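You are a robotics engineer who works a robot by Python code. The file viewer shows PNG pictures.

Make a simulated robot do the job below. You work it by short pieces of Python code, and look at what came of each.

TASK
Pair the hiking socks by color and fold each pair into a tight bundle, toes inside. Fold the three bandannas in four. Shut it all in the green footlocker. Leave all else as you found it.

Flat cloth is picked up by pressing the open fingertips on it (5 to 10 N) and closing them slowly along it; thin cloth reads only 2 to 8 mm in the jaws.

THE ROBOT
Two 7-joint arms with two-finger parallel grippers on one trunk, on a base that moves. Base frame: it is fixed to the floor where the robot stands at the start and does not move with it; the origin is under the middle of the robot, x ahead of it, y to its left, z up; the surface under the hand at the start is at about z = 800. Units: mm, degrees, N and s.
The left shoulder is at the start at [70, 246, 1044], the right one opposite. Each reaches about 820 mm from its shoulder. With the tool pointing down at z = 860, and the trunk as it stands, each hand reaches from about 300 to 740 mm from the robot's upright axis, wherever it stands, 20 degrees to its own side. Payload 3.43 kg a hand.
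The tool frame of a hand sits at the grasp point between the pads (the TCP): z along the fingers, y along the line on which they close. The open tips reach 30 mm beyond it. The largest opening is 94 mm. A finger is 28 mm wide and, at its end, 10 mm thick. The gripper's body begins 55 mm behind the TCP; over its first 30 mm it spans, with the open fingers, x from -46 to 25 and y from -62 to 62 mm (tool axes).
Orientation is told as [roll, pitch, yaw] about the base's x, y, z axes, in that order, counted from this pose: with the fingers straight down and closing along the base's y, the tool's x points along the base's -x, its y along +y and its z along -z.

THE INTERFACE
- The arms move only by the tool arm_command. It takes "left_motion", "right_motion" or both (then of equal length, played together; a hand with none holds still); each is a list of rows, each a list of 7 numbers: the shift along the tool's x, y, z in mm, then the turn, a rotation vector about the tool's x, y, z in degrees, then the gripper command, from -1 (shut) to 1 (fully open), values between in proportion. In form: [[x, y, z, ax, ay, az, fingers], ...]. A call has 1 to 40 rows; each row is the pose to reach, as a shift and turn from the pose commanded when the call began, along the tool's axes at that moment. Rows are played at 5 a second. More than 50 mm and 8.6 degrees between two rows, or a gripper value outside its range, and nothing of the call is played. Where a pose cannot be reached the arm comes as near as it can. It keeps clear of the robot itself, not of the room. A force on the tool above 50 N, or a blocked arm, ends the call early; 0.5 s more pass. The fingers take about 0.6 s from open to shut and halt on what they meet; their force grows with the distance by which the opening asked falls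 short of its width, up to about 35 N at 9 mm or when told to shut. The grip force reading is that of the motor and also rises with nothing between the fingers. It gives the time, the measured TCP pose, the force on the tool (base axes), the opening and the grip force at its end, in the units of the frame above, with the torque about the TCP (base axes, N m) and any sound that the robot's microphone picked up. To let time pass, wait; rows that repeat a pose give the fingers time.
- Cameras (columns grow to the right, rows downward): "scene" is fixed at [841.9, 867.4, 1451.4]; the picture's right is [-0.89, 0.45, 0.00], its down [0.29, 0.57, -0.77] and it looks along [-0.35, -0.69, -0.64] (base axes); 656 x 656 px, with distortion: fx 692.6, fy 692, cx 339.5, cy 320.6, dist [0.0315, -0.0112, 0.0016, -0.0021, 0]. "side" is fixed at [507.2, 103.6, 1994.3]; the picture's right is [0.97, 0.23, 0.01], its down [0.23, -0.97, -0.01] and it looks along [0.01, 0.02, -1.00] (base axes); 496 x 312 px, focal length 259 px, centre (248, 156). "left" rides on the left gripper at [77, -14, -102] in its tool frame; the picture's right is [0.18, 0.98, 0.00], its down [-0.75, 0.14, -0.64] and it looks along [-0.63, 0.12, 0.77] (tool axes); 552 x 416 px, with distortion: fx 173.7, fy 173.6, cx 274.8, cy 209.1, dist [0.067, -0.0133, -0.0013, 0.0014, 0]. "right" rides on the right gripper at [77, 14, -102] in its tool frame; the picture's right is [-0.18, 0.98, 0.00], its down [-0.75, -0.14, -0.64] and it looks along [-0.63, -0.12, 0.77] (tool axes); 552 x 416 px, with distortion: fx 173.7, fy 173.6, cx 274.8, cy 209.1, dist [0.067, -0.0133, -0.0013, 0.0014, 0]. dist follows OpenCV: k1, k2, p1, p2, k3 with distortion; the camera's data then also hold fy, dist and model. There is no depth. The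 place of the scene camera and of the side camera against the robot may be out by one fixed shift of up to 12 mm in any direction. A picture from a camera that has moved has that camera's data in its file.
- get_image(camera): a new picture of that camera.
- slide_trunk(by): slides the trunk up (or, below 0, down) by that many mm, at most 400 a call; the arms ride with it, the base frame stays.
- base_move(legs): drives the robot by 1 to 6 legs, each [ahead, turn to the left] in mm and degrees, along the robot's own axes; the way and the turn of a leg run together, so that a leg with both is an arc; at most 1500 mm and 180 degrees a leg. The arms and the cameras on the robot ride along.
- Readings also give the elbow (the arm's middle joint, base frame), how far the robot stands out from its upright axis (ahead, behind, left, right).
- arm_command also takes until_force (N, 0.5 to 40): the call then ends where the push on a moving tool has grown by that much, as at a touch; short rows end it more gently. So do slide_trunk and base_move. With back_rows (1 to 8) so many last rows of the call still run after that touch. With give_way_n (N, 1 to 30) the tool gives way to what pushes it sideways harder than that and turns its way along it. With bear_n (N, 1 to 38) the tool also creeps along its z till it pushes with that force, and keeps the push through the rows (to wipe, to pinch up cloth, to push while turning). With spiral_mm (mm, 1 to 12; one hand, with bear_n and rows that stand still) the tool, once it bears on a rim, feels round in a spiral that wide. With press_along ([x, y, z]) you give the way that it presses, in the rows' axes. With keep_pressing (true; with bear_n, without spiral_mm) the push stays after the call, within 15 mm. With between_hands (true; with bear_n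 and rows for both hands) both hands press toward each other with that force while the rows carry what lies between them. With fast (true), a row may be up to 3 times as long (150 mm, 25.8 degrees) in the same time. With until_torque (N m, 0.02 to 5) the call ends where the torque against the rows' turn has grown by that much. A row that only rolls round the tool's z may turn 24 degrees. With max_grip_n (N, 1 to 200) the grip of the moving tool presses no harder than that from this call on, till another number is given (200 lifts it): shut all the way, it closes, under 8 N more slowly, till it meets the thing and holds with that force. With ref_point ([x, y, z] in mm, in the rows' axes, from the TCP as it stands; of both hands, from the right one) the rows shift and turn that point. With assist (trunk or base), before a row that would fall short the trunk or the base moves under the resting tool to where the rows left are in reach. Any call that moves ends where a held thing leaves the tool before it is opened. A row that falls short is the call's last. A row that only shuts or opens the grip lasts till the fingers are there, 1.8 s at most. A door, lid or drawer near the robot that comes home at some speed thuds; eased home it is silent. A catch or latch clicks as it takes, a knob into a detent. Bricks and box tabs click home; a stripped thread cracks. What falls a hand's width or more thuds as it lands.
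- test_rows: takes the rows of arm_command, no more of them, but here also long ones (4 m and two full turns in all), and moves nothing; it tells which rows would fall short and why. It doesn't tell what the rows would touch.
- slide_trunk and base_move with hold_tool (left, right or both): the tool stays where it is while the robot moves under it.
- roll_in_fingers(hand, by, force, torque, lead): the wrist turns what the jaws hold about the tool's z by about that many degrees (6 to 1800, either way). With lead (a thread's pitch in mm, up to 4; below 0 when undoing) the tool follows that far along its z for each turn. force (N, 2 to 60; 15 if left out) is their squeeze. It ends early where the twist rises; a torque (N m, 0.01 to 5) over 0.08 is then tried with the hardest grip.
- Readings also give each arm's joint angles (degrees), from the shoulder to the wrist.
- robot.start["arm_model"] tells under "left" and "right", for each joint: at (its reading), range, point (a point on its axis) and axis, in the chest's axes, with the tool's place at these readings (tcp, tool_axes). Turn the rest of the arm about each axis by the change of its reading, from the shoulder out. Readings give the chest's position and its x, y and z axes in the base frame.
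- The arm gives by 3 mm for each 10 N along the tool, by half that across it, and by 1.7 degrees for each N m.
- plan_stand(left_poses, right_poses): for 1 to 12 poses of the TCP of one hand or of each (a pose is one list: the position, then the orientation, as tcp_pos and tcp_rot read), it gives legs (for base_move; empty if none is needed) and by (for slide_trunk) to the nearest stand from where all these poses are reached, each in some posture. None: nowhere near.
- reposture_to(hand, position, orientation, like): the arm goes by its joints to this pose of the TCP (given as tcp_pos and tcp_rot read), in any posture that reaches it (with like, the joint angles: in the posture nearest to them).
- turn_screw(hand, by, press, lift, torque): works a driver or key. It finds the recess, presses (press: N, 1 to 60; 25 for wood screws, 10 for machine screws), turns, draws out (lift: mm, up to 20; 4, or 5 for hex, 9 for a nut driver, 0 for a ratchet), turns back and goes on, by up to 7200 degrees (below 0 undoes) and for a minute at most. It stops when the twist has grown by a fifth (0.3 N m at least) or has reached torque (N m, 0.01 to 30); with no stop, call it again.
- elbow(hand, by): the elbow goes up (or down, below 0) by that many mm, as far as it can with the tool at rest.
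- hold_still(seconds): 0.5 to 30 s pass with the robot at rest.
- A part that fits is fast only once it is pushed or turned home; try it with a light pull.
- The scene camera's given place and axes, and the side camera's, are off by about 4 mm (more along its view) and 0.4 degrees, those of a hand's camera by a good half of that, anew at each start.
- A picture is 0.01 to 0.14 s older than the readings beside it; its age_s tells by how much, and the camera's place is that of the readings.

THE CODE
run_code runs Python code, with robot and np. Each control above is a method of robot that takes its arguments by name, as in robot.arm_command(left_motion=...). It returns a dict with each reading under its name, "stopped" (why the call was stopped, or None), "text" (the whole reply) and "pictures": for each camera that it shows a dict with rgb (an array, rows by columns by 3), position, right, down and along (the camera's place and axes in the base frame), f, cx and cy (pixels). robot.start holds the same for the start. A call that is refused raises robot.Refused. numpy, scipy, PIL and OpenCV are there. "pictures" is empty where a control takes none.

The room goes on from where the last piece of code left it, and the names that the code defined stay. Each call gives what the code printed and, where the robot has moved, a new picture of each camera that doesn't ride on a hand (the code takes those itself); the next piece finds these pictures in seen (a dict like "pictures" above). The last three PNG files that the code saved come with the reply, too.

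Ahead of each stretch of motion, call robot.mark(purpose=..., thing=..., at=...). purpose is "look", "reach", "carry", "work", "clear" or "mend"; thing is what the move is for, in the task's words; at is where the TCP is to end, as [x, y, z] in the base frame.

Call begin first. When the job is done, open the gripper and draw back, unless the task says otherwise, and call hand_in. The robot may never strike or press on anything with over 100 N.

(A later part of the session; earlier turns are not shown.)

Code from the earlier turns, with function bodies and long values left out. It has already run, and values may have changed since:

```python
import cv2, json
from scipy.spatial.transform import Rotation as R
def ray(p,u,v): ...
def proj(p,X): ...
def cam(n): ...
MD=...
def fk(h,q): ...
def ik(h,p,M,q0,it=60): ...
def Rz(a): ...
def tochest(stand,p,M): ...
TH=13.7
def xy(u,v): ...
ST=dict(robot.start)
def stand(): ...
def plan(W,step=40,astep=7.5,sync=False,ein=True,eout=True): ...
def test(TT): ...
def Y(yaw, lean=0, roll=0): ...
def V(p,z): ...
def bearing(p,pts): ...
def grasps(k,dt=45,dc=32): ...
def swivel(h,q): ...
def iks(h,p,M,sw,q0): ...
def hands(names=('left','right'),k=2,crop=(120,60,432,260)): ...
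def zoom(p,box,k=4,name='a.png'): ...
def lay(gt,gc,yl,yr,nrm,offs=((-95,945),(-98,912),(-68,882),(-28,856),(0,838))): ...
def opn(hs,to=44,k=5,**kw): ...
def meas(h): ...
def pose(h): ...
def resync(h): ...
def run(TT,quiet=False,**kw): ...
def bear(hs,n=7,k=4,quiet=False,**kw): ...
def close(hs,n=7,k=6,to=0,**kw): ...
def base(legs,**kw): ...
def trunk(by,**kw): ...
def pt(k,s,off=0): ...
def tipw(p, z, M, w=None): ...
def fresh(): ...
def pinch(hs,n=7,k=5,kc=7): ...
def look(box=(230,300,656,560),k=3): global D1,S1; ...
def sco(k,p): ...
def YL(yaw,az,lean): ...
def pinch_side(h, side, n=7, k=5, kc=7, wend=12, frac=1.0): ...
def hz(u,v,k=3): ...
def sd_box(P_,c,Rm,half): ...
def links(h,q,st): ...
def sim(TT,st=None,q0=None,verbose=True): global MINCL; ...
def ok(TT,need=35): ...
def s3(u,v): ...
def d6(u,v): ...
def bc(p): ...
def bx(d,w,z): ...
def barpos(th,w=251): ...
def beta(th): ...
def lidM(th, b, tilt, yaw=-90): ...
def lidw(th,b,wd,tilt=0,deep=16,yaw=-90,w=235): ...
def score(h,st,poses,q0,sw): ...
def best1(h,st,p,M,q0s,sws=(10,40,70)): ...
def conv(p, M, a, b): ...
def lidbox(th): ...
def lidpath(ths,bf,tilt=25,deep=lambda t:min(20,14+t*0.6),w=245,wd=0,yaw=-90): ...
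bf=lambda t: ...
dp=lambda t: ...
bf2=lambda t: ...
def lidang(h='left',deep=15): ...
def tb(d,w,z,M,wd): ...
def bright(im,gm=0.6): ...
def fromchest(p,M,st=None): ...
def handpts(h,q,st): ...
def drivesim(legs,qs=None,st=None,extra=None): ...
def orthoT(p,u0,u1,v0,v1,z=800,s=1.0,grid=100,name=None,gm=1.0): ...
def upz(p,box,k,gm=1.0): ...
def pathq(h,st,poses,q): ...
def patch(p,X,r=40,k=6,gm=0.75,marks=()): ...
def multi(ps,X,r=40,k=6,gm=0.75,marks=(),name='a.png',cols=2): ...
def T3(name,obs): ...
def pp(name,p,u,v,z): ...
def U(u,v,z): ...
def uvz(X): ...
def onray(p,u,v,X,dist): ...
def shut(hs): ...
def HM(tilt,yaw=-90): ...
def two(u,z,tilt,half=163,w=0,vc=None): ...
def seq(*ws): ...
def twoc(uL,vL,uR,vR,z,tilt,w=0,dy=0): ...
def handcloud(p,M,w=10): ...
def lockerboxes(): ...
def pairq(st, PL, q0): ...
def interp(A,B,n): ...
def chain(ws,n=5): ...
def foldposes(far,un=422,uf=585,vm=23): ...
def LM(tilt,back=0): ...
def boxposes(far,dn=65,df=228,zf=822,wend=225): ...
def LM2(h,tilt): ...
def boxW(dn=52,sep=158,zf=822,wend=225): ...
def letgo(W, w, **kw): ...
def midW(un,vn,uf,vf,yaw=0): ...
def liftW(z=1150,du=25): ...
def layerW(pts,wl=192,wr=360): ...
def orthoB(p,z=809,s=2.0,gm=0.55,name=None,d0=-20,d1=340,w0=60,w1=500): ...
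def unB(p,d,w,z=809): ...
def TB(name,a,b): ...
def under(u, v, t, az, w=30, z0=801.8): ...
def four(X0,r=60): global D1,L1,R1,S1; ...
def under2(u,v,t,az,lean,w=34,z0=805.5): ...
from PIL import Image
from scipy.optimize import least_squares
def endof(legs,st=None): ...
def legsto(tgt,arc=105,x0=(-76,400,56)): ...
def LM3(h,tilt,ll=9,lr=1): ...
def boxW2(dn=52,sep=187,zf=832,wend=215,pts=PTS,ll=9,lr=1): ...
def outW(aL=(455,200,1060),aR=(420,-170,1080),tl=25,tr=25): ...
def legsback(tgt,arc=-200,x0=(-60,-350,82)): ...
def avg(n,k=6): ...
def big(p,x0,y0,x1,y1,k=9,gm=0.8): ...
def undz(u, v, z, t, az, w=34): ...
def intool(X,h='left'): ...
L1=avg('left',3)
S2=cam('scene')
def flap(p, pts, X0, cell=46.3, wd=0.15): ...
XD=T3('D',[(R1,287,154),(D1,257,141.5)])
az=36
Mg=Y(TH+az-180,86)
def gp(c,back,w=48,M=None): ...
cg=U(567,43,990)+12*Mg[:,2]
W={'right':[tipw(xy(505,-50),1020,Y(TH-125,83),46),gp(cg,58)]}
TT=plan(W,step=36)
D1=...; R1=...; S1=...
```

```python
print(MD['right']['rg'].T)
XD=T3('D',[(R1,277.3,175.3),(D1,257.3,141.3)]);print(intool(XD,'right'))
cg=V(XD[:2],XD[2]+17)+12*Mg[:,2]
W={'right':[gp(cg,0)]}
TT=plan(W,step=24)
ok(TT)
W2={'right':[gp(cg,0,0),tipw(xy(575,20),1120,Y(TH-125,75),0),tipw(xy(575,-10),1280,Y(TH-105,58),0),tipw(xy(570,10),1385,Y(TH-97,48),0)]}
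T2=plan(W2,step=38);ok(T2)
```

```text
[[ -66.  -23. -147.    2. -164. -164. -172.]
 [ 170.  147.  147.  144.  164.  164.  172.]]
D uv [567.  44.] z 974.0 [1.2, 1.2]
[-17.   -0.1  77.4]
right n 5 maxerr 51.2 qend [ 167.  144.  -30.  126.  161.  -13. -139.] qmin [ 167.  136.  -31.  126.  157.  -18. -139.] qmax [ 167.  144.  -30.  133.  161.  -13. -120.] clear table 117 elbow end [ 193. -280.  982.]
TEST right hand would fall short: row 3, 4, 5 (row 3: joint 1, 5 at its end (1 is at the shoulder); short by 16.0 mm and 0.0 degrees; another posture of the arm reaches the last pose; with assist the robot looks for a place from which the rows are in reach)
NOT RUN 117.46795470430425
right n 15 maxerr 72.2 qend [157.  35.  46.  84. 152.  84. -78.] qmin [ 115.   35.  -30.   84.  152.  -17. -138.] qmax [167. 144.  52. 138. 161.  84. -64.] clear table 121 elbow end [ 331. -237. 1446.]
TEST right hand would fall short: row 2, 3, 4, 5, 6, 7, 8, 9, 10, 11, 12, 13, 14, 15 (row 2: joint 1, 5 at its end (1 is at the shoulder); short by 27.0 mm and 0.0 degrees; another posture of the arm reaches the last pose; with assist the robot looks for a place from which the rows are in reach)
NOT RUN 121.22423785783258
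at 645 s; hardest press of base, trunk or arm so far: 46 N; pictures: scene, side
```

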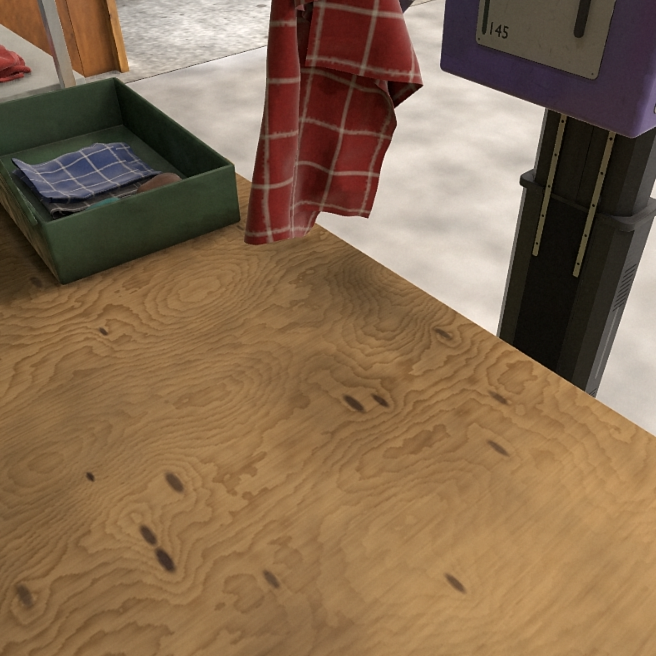

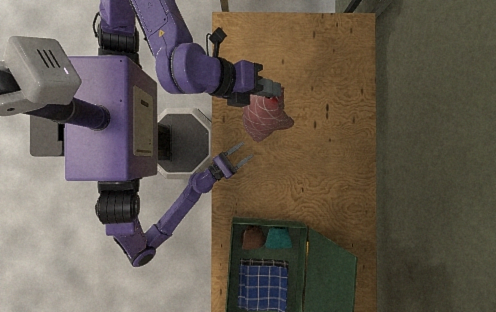

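```python
def sols(h,p,M,st=None,n=120,seed=0):
    st=st or stand();rg=MD[h]['rg'];rng=np.random.default_rng(seed);out=[]
    for t in range(n):
        q=rng.uniform(rg[:,0]+15,rg[:,1]-15)
        for i in range(3): q,e=ik(h,*tochest(st,p,M),q)
        if e<1 and not any(np.abs(q-o).max()<18 for o in out): out.append(q)
    return out
pre=gp(cg,58);gr=gp(cg,0)
rg=MD['right']['rg']
for q in sorted(sols('right',gr[0],gr[1]),key=lambda q:-min((q-rg[:,0]).min(),(rg[:,1]-q).min()))[:16]:
    pts,rad=links('right',q,stand())
    print(q.round(0),'margin',round(min((q-rg[:,0]).min(),(rg[:,1]-q).min())),'elbow',uvz(pts[5]))
```

```text
code8:26: RuntimeWarning: divide by zero encountered in scalar divide
  dq=np.degrees(dq);dq*=min(1,15/np.abs(dq).max())
[ 22.  52. 118. 125. -53.  33.  80.] margin 19 elbow [ 238. -370. 1043.]
[ 59.  55.  79. 125. 143. -50. -56.] margin 19 elbow [ 311. -380. 1122.]
[ 58.  55.  80. 125. -63.  50.  98.] margin 19 elbow [ 309. -380. 1120.]
[ 91.  44.  45. 125. -66.  69. 110.] margin 19 elbow [ 374. -344. 1208.]
[ 40.  55.  99. 125. 142. -42. -68.] margin 19 elbow [ 275. -380. 1082.]
[119.  -6.  12. 125. -58. 107. 136.] margin 17 elbow [ 415. -121. 1338.]
[ 12.  47. 129. 125. 148. -28. -96.] margin 16 elbow [ 213. -357. 1019.]
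[ 84.  48.  53. 125. 149. -64. -38.] margin 15 elbow [ 359. -358. 1186.]
[ 121.  -18.    8.  125. -160. -112.   37.] margin 4 elbow [ 399.  -67. 1341.]
[103.  33.  33. 125. 160. -80. -18.] margin 4 elbow [ 402. -301. 1256.]
[ -2.  37. 143. 125. -22.  20.  39.] margin 4 elbow [ 167. -318.  981.]
[   2.   40.  140.  125.  161.  -22. -119.] margin 3 elbow [ 180. -331.  991.]
at 645 s; hardest press of base, trunk or arm so far: 46 N; pictures: none, as the robot has not moved
```

```python
t0=meas('right')[0]+30*meas('right')[1][:,2];print(uvz(t0))
cands={
 'A':[tipw(xy(545,-20),1060,Y(TH-125,78),0),tipw(xy(565,-50),1180,Y(TH-108,66),0),tipw(xy(575,-30),1300,Y(TH-100,55),0),tipw(xy(570,10),1385,Y(TH-97,48),0)],
 'B':[tipw(xy(540,0),1080,Y(TH-135,75),0),tipw(xy(565,-20),1200,Y(TH-120,62),0),tipw(xy(575,-10),1300,Y(TH-105,54),0),tipw(xy(570,10),1385,Y(TH-97,48),0)],
 'C':[tipw(xy(530,-30),1040,Y(TH-125,70),0),tipw(xy(540,-50),1120,Y(TH-110,50),0),tipw(xy(560,-30),1260,Y(TH-100,45),0),tipw(xy(570,10),1385,Y(TH-97,45),0)],
 'D':[tipw(xy(560,0),1100,Y(TH-144,86),0),tipw(xy(590,-10),1230,Y(TH-144,80),0),tipw(xy(600,0),1320,Y(TH-140,72),0),tipw(xy(600,10),1385,Y(TH-135,65),0)]}
for k,w in cands.items():
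    print(k);T2=plan({'right':w},step=38);ok(T2)
qa=np.array(ST['right_joint angles']);st=stand()
for like in((59,60,79,133,143,-45,-56),(55,60,82,133,-60,45,95)):
    qb,e=ik('right',*tochest(st,pre[0],pre[1]),np.array(like,float))
    dev=[]
    for s in np.linspace(0,1,9):
        pp,MM,_,_=fk('right',qa+s*(qb-qa));dev.append(uvz(Rz(st[2])@pp+[st[0],st[1],st[3]]))
    print(qb.round(0),e,[tuple(int(x) for x in d) for d in dev])
```

```text
[530.  17. 994.]
A
right n 14 maxerr 24.4 qend [157.  35.  46.  84. 152.  84. -78.] qmin [ 136.   35.  -28.   84.   82.  -15. -119.] qmax [167. 129.  46. 137. 161.  84. -42.] clear locker 138 elbow end [ 331. -237. 1446.]
TEST right hand would fall short: row 2, 3, 4, 5, 6, 7, 8, 9, 10, 11, 12, 13, 14 (row 2: joint 1, 5 at its end (1 is at the shoulder); short by 18.0 mm and 5.0 degrees; another posture of the arm reaches the last pose; with assist the robot looks for a place from which the rows are in reach)
NOT RUN 138.1110115060547
B
right n 13 maxerr 43.2 qend [159.  34.  43.  84. 154.  84. -79.] qmin [ 142.   34.  -29.   84.  154.  -20. -118.] qmax [167. 130.  43. 141. 161.  84. -55.] clear locker 159 elbow end [ 327. -234. 1450.]
TEST right hand would fall short: row 2, 3, 4, 5, 6, 7, 8, 9, 10, 11, 12, 13 (row 2: joint 1, 5 at its end (1 is at the shoulder); short by 28.0 mm and 4.0 degrees; another posture of the arm reaches the last pose; with assist the robot looks for a place from which the rows are in reach)
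NOT RUN 159.3266623031147
C
right n 17 maxerr 21.8 qend [162.  28.  37.  82. 159.  87. -84.] qmin [ 143.   28.  -29.   82.  159.  -17. -119.] qmax [167. 129.  37. 140. 161.  87. -77.] clear locker 140 elbow end [ 312. -213. 1468.]
TEST right hand would fall short: row 2, 3, 4, 5, 6, 7, 8, 9, 10, 11, 12, 13, 14, 15, 16, 17 (row 2: joint 1, 5 at its end (1 is at the shoulder); short by 9.0 mm and 3.0 degrees; another posture of the arm reaches the last pose; with assist the robot looks for a place from which the rows are in reach)
NOT RUN 139.6604137929489
D
right n 13 maxerr 58.6 qend [165.  49.  48. 112. 123.  36.  -4.] qmin [ 155.   39.  -29.  112.  120.  -45. -119.] qmax [167. 133.  48. 141. 161.  36.   1.] clear table 164 elbow end [ 302. -299. 1420.]
TEST right hand would fall short: row 2, 3, 4, 5, 6, 7, 8, 9, 10, 11, 12, 13 (row 2: joint 1, 5 at its end (1 is at the shoulder); short by 9.0 mm and 0.0 degrees; another posture of the arm reaches the last pose; with assist the robot looks for a place from which the rows are in reach)
NOT RUN 164.10427164732087
[ 55.  66.  78. 134. 136. -51. -54.] 0.023461624498968367 [(506, -1, 996), (508, -90, 954), (504, -160, 936), (504, -200, 937), (511, -205, 946), (519, -178, 954), (522, -125, 962), (517, -61, 975), (506, 0, 996)]
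[ 51.  66.  82. 134. -70.  49.  99.] 0.016133294989551347 [(506, -1, 996), (494, -62, 974), (470, -100, 945), (448, -130, 912), (440, -155, 887), (455, -160, 878), (483, -130, 892), (504, -68, 930), (506, 0, 996)]
at 645 s; hardest press of base, trunk or arm so far: 46 N; pictures: scene, side
```

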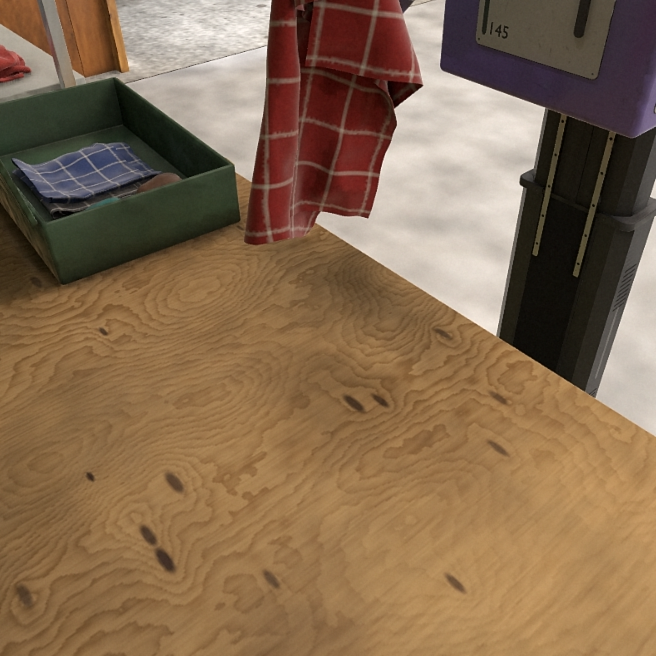

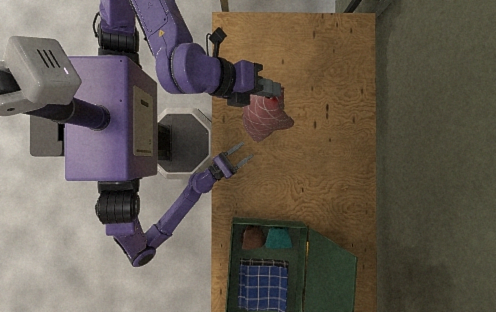

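```python
def jpath(h,qa,qb,n=10,w=0,st=None):
    st=st or stand();B=Rz(st[2]);o=np.array([st[0],st[1],st[3]]);out=[]
    p0,M0=meas(h);pa,Ma,_,_=fk(h,qa);dp=p0-(B@pa+o)
    for s in np.linspace(0,1,n+1)[1:]:
        pp,MM,_,_=fk(h,qa+s*(qb-qa));out.append((B@pp+o+dp*(1-s),B@MM,w))
    return out
fin=tipw(xy(570,10),1380,Y(TH-97,48),0)
for q in sols('right',fin[0],fin[1],n=60):
    pts,rad=links('right',q,stand());print(q.round(0),uvz(pts[5]))
qb,e=ik('right',*tochest(st,fin[0],fin[1]),np.array([150,38,52,86,140,80,-65.]));print(qb.round(0),e)
JP=jpath('right',qa,qb,8)
for w in JP: print(uvz(w[0]+30*w[1][:,2]),(Rz(-TH)@w[1][:,2]).round(2),(Rz(-TH)@w[1][:,0]).round(2))
ok(plan({'right':JP},step=38))
```

```text
[ 105.   41.  121.   85.  -23. -107. -169.] [ 374. -328. 1301.]
[ 92.  30. 144.  85.  64. 124. -61.] [ 408. -290. 1256.]
[110.  43. 114.  85.  96. 103. -57.] [ 363. -335. 1316.]
[162.  31.  37.  85. 161.  83. -84.] [ 252. -293. 1462.]
[136.  44.  77.  85.  -3. -89. 168.] [ 312. -341. 1383.]
[165.  27.  31.  85.  36. -84. 140.] [ 243. -276. 1474.]
[ -43.  136. -104.   85.   -2.  -88.  167.] [ 310. -340. 1386.]
[  92.   30.  144.   85.  -29. -125. -154.] [ 408. -290. 1256.]
[ -23.  144. -134.   85.   19.  -83.  150.] [ 267. -312. 1443.]
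[ -25.  143. -130.   85.  148.   83.  -75.] [ 272. -317. 1437.]
[127.  45.  90.  85. 115.  93. -61.] [ 330. -343. 1360.]
[-63. 136. -76.  85. 104.  98. -58.] [ 350. -340. 1334.]
[150.  40.  56.  85. 142.  84. -72.] 0.03363537817257245
[564. -59. 974.] [ 0.8  0.6 -0.1] [0.1 0.1 1. ]
[ 595. -130.  989.] [ 0.8  0.6 -0.2] [0.1 0.2 1. ]
[ 623. -183. 1034.] [ 0.7  0.7 -0.3] [0.1 0.3 0.9]
[ 644. -206. 1103.] [ 0.6  0.7 -0.3] [0.1 0.4 0.9]
[ 655. -194. 1183.] [ 0.5  0.7 -0.4] [0.1 0.5 0.9]
[ 649. -148. 1262.] [ 0.4  0.8 -0.5] [0.1 0.5 0.8]
[ 622.  -75. 1330.] [ 0.3  0.8 -0.6] [0.1 0.6 0.8]
[ 570.   10. 1380.] [ 0.1  0.7 -0.7] [0.1 0.7 0.7]
right n 21 maxerr 0.3 qend [162.  31.  38.  85. 160.  83. -83.] qmin [ 160.   31.  -29.   85.  149.  -16. -109.] qmax [166. 130.  38. 133. 160.  83. -83.] clear locker 67 elbow end [ 316. -226. 1460.]
TEST every row is in reach
at 645 s; hardest press of base, trunk or arm so far: 46 N; pictures: scene, side
```

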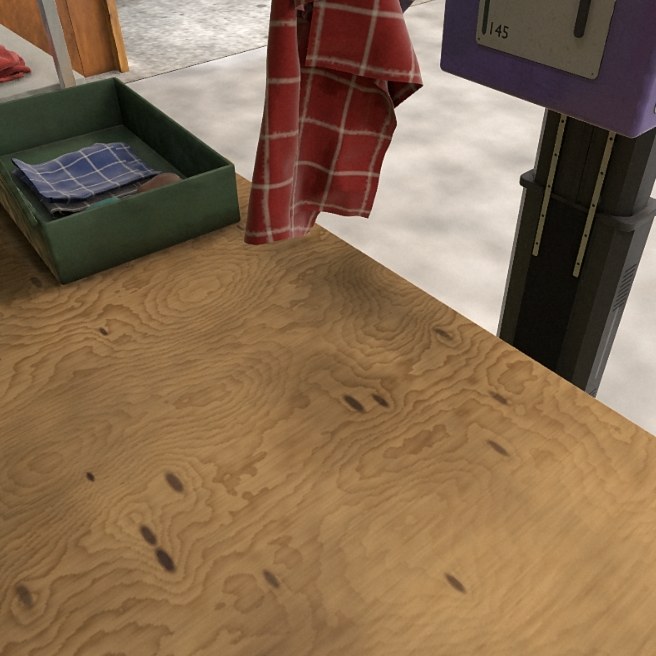

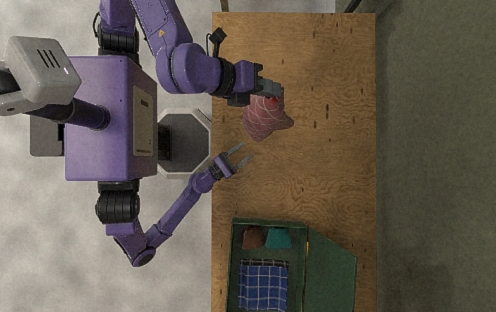

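```python
pR,MR=meas('right');want=pR+18*MR[:,2]-np.array([0,0,17.5]);off=want-XD;print(off.round(1))
p,M=pose('left')
W={'left':[(p+off,M,0)]}
TT=plan(W,step=9)
if ok(TT):
    robot.mark(purpose='work',thing='red bandanna, lowest corner into the right hand',at=[float(x) for x in W['left'][-1][0]])
    run(TT)
    R1=avg('right',1);S1=cam('scene');D1=avg('side',1);R2=cam('right')
    Image.fromarray(np.hstack([big(R1,190,80,370,250,5,0.7),big(R2,190,80,370,250,5,0.7)])).save('a.png')
```

```text
[-37.8 -44.2   3.3]
left n 9 maxerr 0.1 qend [161.  18.  74.  95. -44. -95.  12.] qmin [157.  18.  72.  93. -49. -95.   7.] qmax [161.  22.  74.  95. -44. -92.  12.] clear postL 223 elbow end [ 144.  445. 1490.]
TEST every row is in reach
t 646.7 stopped: None base [55.2, 101.2, 14.0] chest [56.2, 102.7, 1223.8]
  left [481.7, 214.2, 1441.5] [52.1, -1.2, -75.0] F [0.5, 0.8, -0.8] w 1.8 gf 35.2 q [155.9, 19.7, 79.9, 94.8, -46.2, -100.9, 16.0] el [164.0, 455.0, 1480.0]
  right [491.8, 119.0, 995.8] [0.4, 86.3, -130.1] F [-0.2, 0.3, 0.8] w 47.9 gf 0.1 q [166.9, 132.8, -31.7, 134.4, 149.0, -18.9, -110.2] el [210.0, -321.0, 1016.0]
  > left joints allow a turn about the tool's z of: [220.0, -160.0]
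  > hardest press of base, trunk or arm so far: 46 N
  > stops so far: 1
at 647 s; hardest press of base, trunk or arm so far: 46 N; pictures: scene, side, a.png
```

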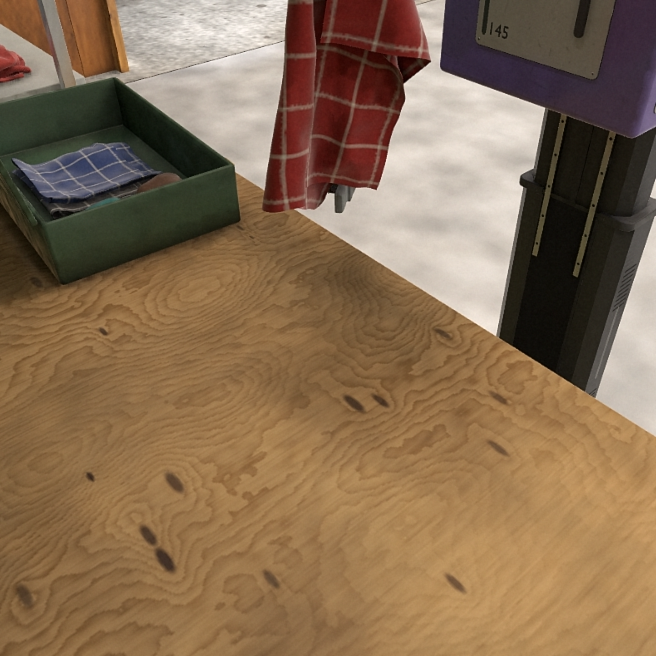

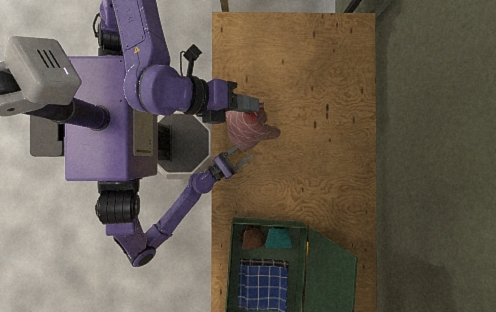

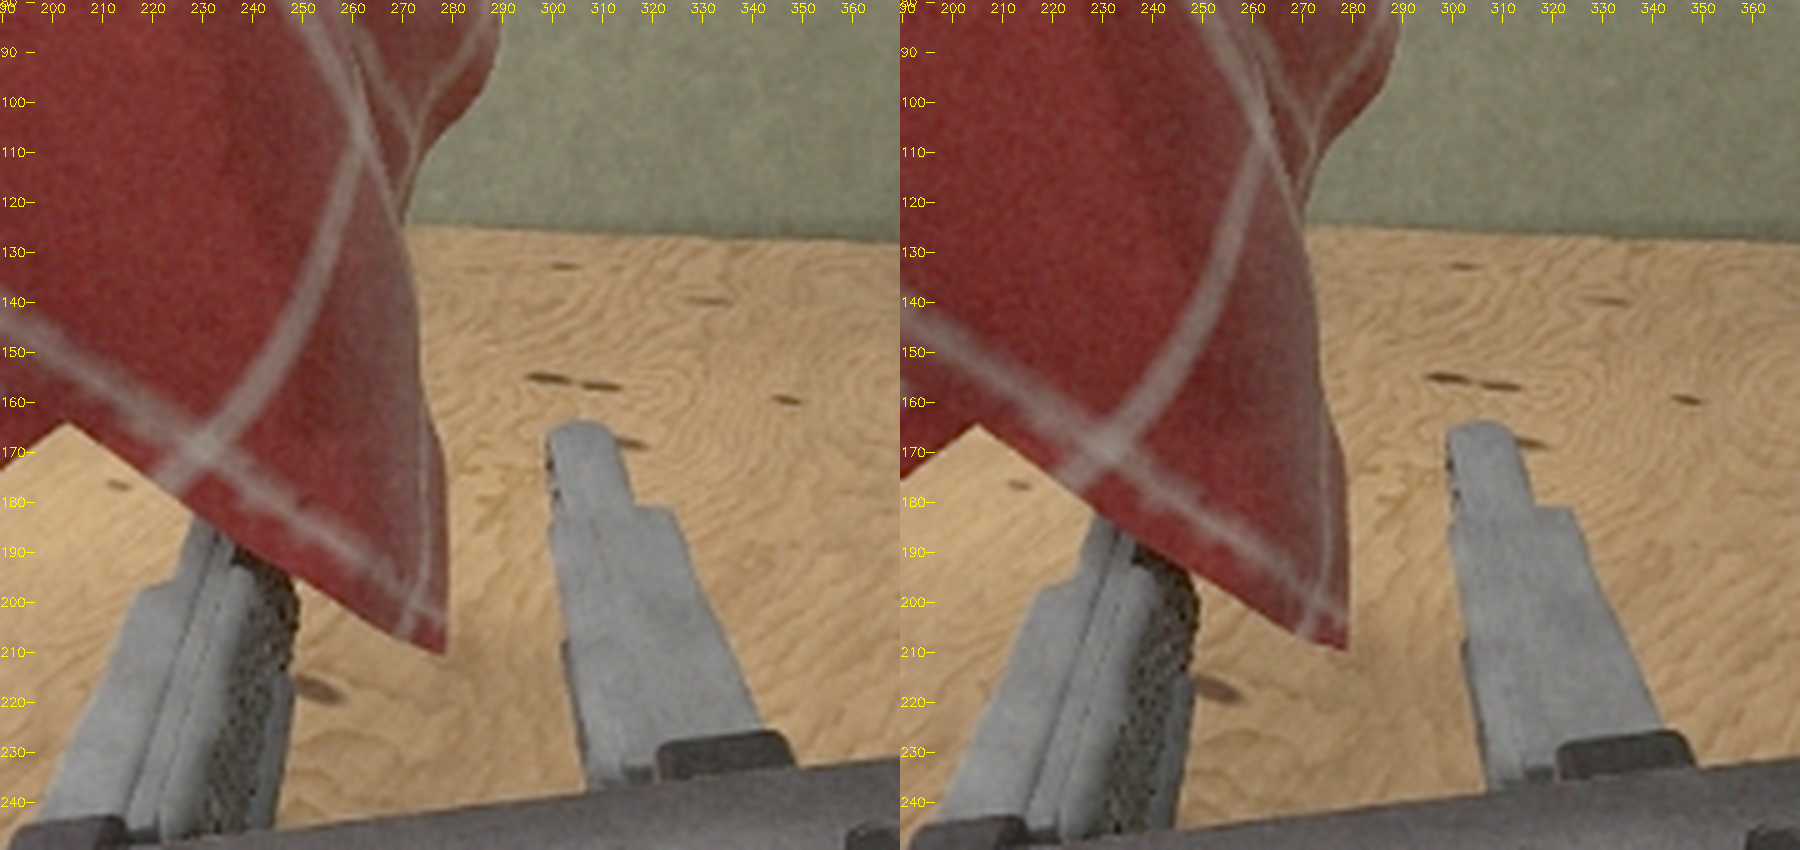

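```python
robot.mark(purpose='work',thing='red bandanna, grasp the corner',at=[float(x) for x in pose('right')[0]])
shut(['right'])
R1=cam('right');Image.fromarray(big(R1,190,80,370,250,5,0.7)).save('a.png')
qa=np.array(ST['right_joint angles']);st=stand()
fin=tipw(xy(580,10),1380,Y(TH-105,52),0)
qb,e=ik('right',*tochest(st,fin[0],fin[1]),np.array([150,38,52,86,140,80,-65.]));print(qb.round(0),e)
JP=jpath('right',qa,qb,6)
pa=pose('right')[0]
for f in(1,0.8,0.65):
    JQ=[((pa+(fin[0]-pa)*(i+1)/6)*(1-f)+f*w[0],w[1],0) for i,w in enumerate(JP)]
    print(f,[tuple(int(x) for x in uvz(w[0]+30*w[1][:,2])) for w in JQ]);ok(plan({'right':JQ},step=38))
```

```text
t 647.7 [('right', 1.8, 35.0)] None
[153.  43.  55.  90. 144.  73. -61.] 0.012269850198528639
1 [(576, -81, 982), (616, -161, 1025), (647, -196, 1111), (658, -174, 1215), (638, -98, 1311), (580, 10, 1380)]
right n 20 maxerr 0.3 qend [163.  35.  38.  90. 161.  71. -72.] qmin [ 163.   35.  -29.   90.  150.  -16. -109.] qmax [167. 130.  38. 134. 161.  71. -72.] clear locker 72 elbow end [ 311. -246. 1453.]
TEST every row is in reach
0.8 [(569, -62, 997), (603, -126, 1045), (629, -154, 1126), (640, -137, 1222), (626, -76, 1312), (580, 10, 1380)]
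right n 18 maxerr 1.6 qend [160.  39.  44.  90. 155.  71. -68.] qmin [ 160.   39.  -29.   90.  129.  -17. -111.] qmax [167. 129.  44. 134. 161.  71. -64.] clear locker 97 elbow end [ 322. -255. 1441.]
TEST every row is in reach
0.65 [(564, -47, 1009), (593, -100, 1060), (616, -123, 1138), (626, -109, 1228), (616, -60, 1313), (580, 10, 1380)]
right n 16 maxerr 6.7 qend [157.  41.  49.  90. 150.  72. -65.] qmin [ 157.   41.  -29.   90.  123.  -17. -115.] qmax [167. 129.  49. 134. 161.  72. -51.] clear locker 116 elbow end [ 331. -260. 1432.]
TEST right hand would fall short: row 4, 5, 6, 7, 8 (row 4: joint 1, 5 at its end (1 is at the shoulder); short by 29.0 mm and 3.0 degrees; another posture of the arm reaches the last pose; with assist the robot looks for a place from which the rows are in reach)
NOT RUN 116.14359510112385
at 649 s; hardest press of base, trunk or arm so far: 46 N; pictures: scene, side, a.png
```

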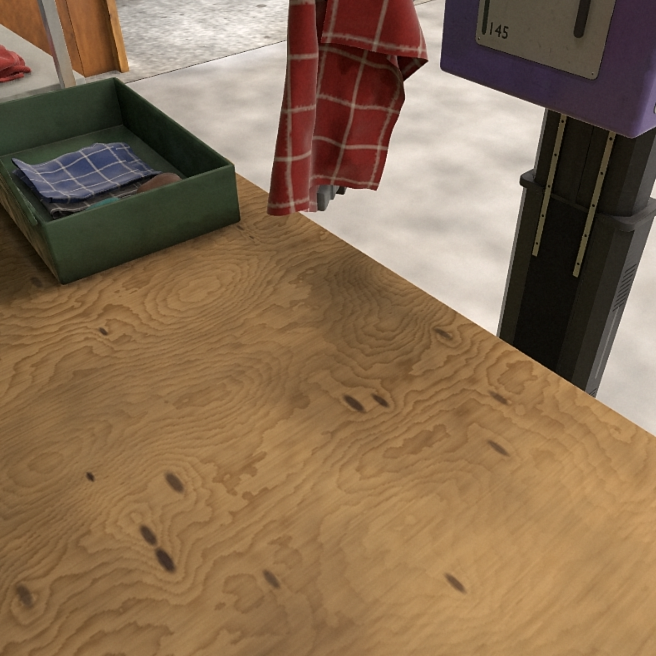

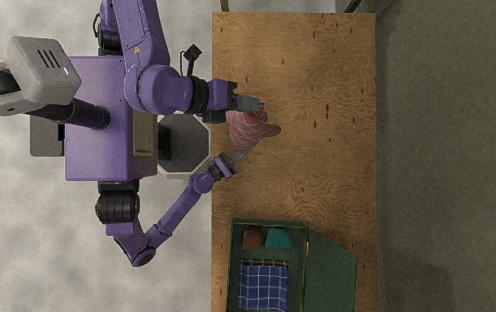

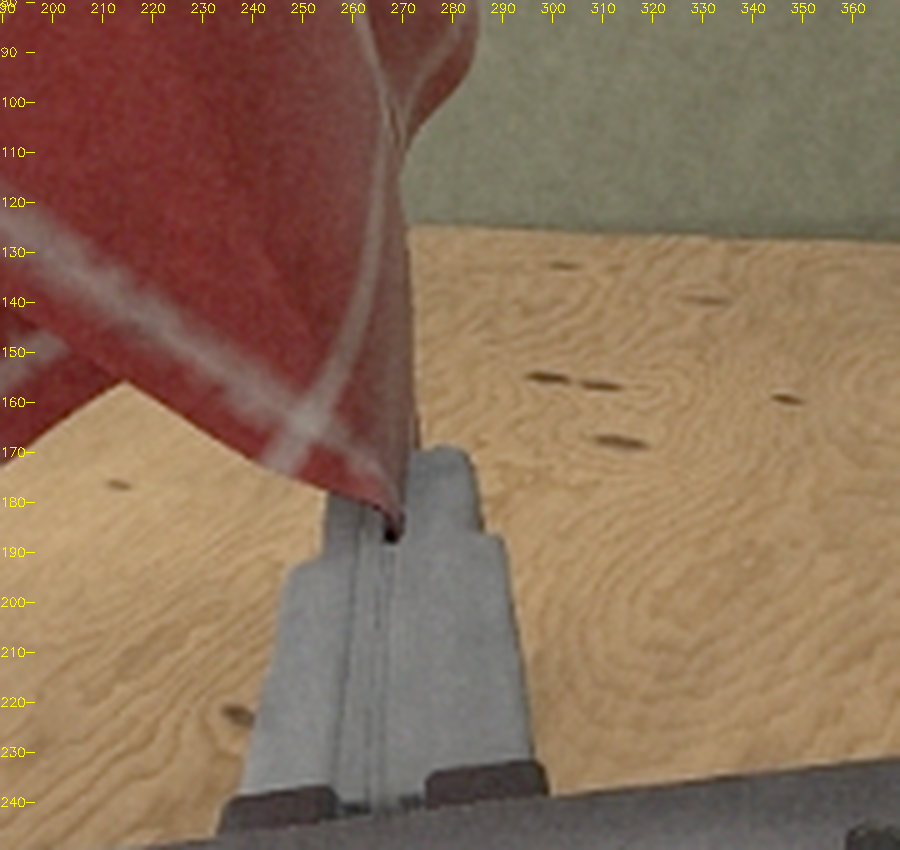

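```python
f=0.85
JQ=[((pa+(fin[0]-pa)*(i+1)/6)*(1-f)+f*w[0],w[1],0) for i,w in enumerate(JP)]
Ma=pose('left')[1];Mb=Y(TH-62,-80)
sl=lambda s:R.from_rotvec(s*R.from_matrix(Mb@Ma.T).as_rotvec()).as_matrix()@Ma
LW=[tipw(xy(u,v),z,sl(s),0) for (u,v,z),s in zip(((555,98,1355),(570,115,1285),(580,135,1215),(585,145,1150),(585,145,1090),(580,135,1040)),(0.15,0.33,0.52,0.7,0.87,1))]
W={'left':LW,'right':JQ}
TT=plan(W,step=36,sync=True)
q0={h:np.array(ST[h+'_joint angles']) for h in W}
print(pairq(stand(),{h:list(zip(T[0],T[1])) for h,T in TT.items()},q0)[:4],len(TT['left'][0]))
tips={h:T[0]+18*T[1][:,:,2] for h,T in TT.items()};print(np.linalg.norm(tips['left']-tips['right'],axis=1).round(0))
if ok(TT):
    robot.mark(purpose='work',thing='red bandanna, hang it by the corner',at=[float(x) for x in W['right'][-1][0]])
    run(TT)
    look((180,0,520,340),4)
```

```text
(0.4, 3, 279, (90, 'right', 'lwall')) 19
[437. 424. 411. 397. 379. 362. 348. 338. 329. 322. 320. 323. 325. 330. 339. 350. 361. 370. 374.]
left n 19 maxerr 0.3 qend [  86.   64.   68.  121. -119.   12.    7.] qmin [  86.   21.   67.   97. -119.  -99.    7.] qmax [155.  67.  80. 131. -48.  12.  24.] clear postL 72 elbow end [ 152.  635. 1203.]
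right n 19 maxerr 0.4 qend [159.  39.  46.  90. 153.  71. -67.] qmin [ 157.   39.  -29.   90.  131.  -17. -110.] qmax [167. 129.  46. 134. 161.  71. -67.] clear locker 89 elbow end [ 326. -257. 1437.]
TEST every row is in reach
t 653.3 stopped: None base [55.2, 101.2, 14.0] chest [56.0, 102.8, 1222.9]
  left [511.6, 289.3, 1045.6] [-1.3, -80.0, -46.8] F [2.5, 1.2, 0.3] w 1.8 gf 34.6 q [85.3, 63.8, 69.3, 121.2, -117.6, 11.6, 6.2] el [152.0, 635.0, 1200.0]
  right [558.4, 122.8, 1399.4] [0.3, 52.3, -91.2] F [0.6, 0.4, -0.5] w 1.8 gf 35.2 q [148.5, 45.6, 61.7, 90.8, 137.8, 73.8, -57.7] el [353.0, -272.0, 1404.0]
  > left joints allow a turn about the tool's z of: [220.0, -180.0]
  > right joints allow a turn about the tool's z of: [240.0, -120.0]
  > hardest press of base, trunk or arm so far: 46 N
  > stops so far: 1
at 653 s; hardest press of base, trunk or arm so far: 46 N; pictures: scene, side, z.png
```

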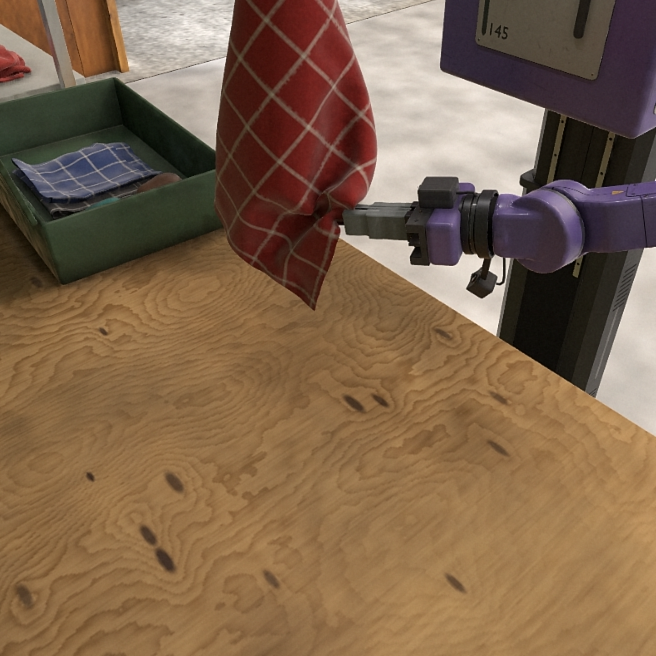

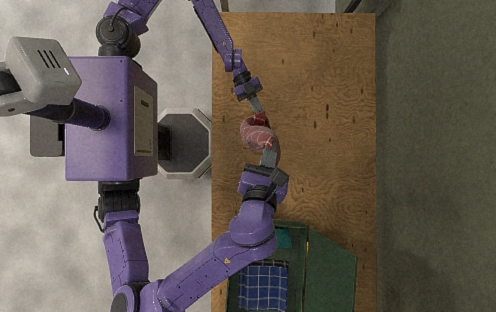

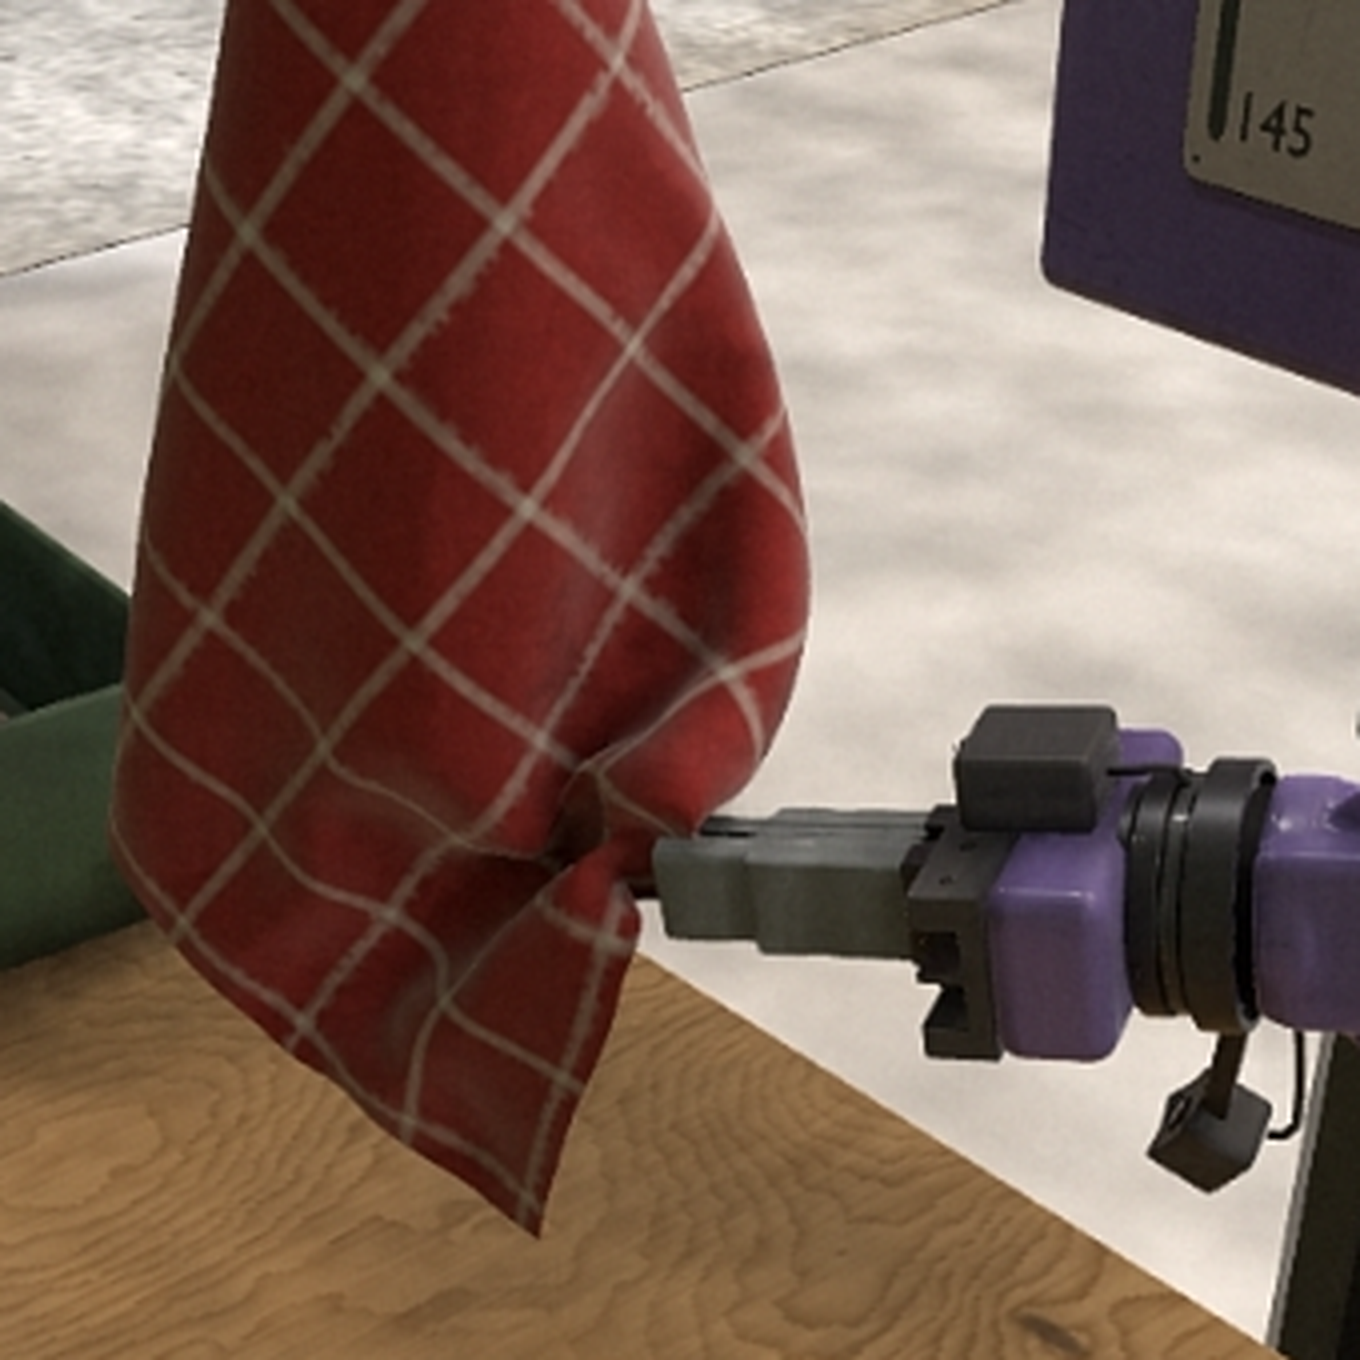

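```python
p,M=pose('left')
W={'left':[(p-55*M[:,2]+np.array([0,0,-10]),M,40)]}
TT=letgo(W,30,step=25)
if ok(TT):
    robot.mark(purpose='clear',thing='red bandanna, edge',at=[float(x) for x in W['left'][-1][0]])
    run(TT)
    import time;time.sleep(1.5)
    L1=avg('left',2);R1=avg('right',2);S1=cam('scene');D1=avg('side',2)
    Image.fromarray(np.hstack([cv2.resize(bright(x['rgb'],0.7),None,fx=1.8,fy=1.8,interpolation=cv2.INTER_CUBIC) for x in(L1,R1)])).save('h.png')
    Image.fromarray(big(S1,190,0,420,340,4,0.7)).save('z.png')
    Image.fromarray(big(D1,225,100,305,180,12,0.7)).save('b.png')
```

```text
left n 5 maxerr 0.4 qend [ 100.   73.   53.  126. -136.   19.   20.] qmin [  86.   64.   53.  121. -136.   12.    7.] qmax [ 100.   73.   68.  126. -119.   19.   20.] clear postL 72 elbow end [ 105.  647. 1223.]
TEST every row is in reach
t 657.8 stopped: None base [55.2, 101.2, 14.0] chest [56.0, 102.9, 1222.9]
  left [475.7, 329.7, 1045.0] [-1.0, -79.9, -47.1] F [2.3, 1.2, 0.2] w 38.9 gf 0.2 q [99.9, 72.8, 52.3, 125.8, -134.9, 18.2, 18.9] el [106.0, 647.0, 1224.0]
  right [558.7, 122.7, 1399.3] [0.3, 52.3, -91.2] F [0.5, 0.1, -0.1] w 1.8 gf 34.8 q [148.5, 45.6, 61.7, 90.8, 137.8, 73.7, -57.8] el [353.0, -272.0, 1404.0]
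  > left joints allow a turn about the tool's z of: [210.0, -180.0]
  > hardest press of base, trunk or arm so far: 46 N
  > stops so far: 1
at 659 s; hardest press of base, trunk or arm so far: 46 N; pictures: scene, side, h.png, z.png, b.png
```

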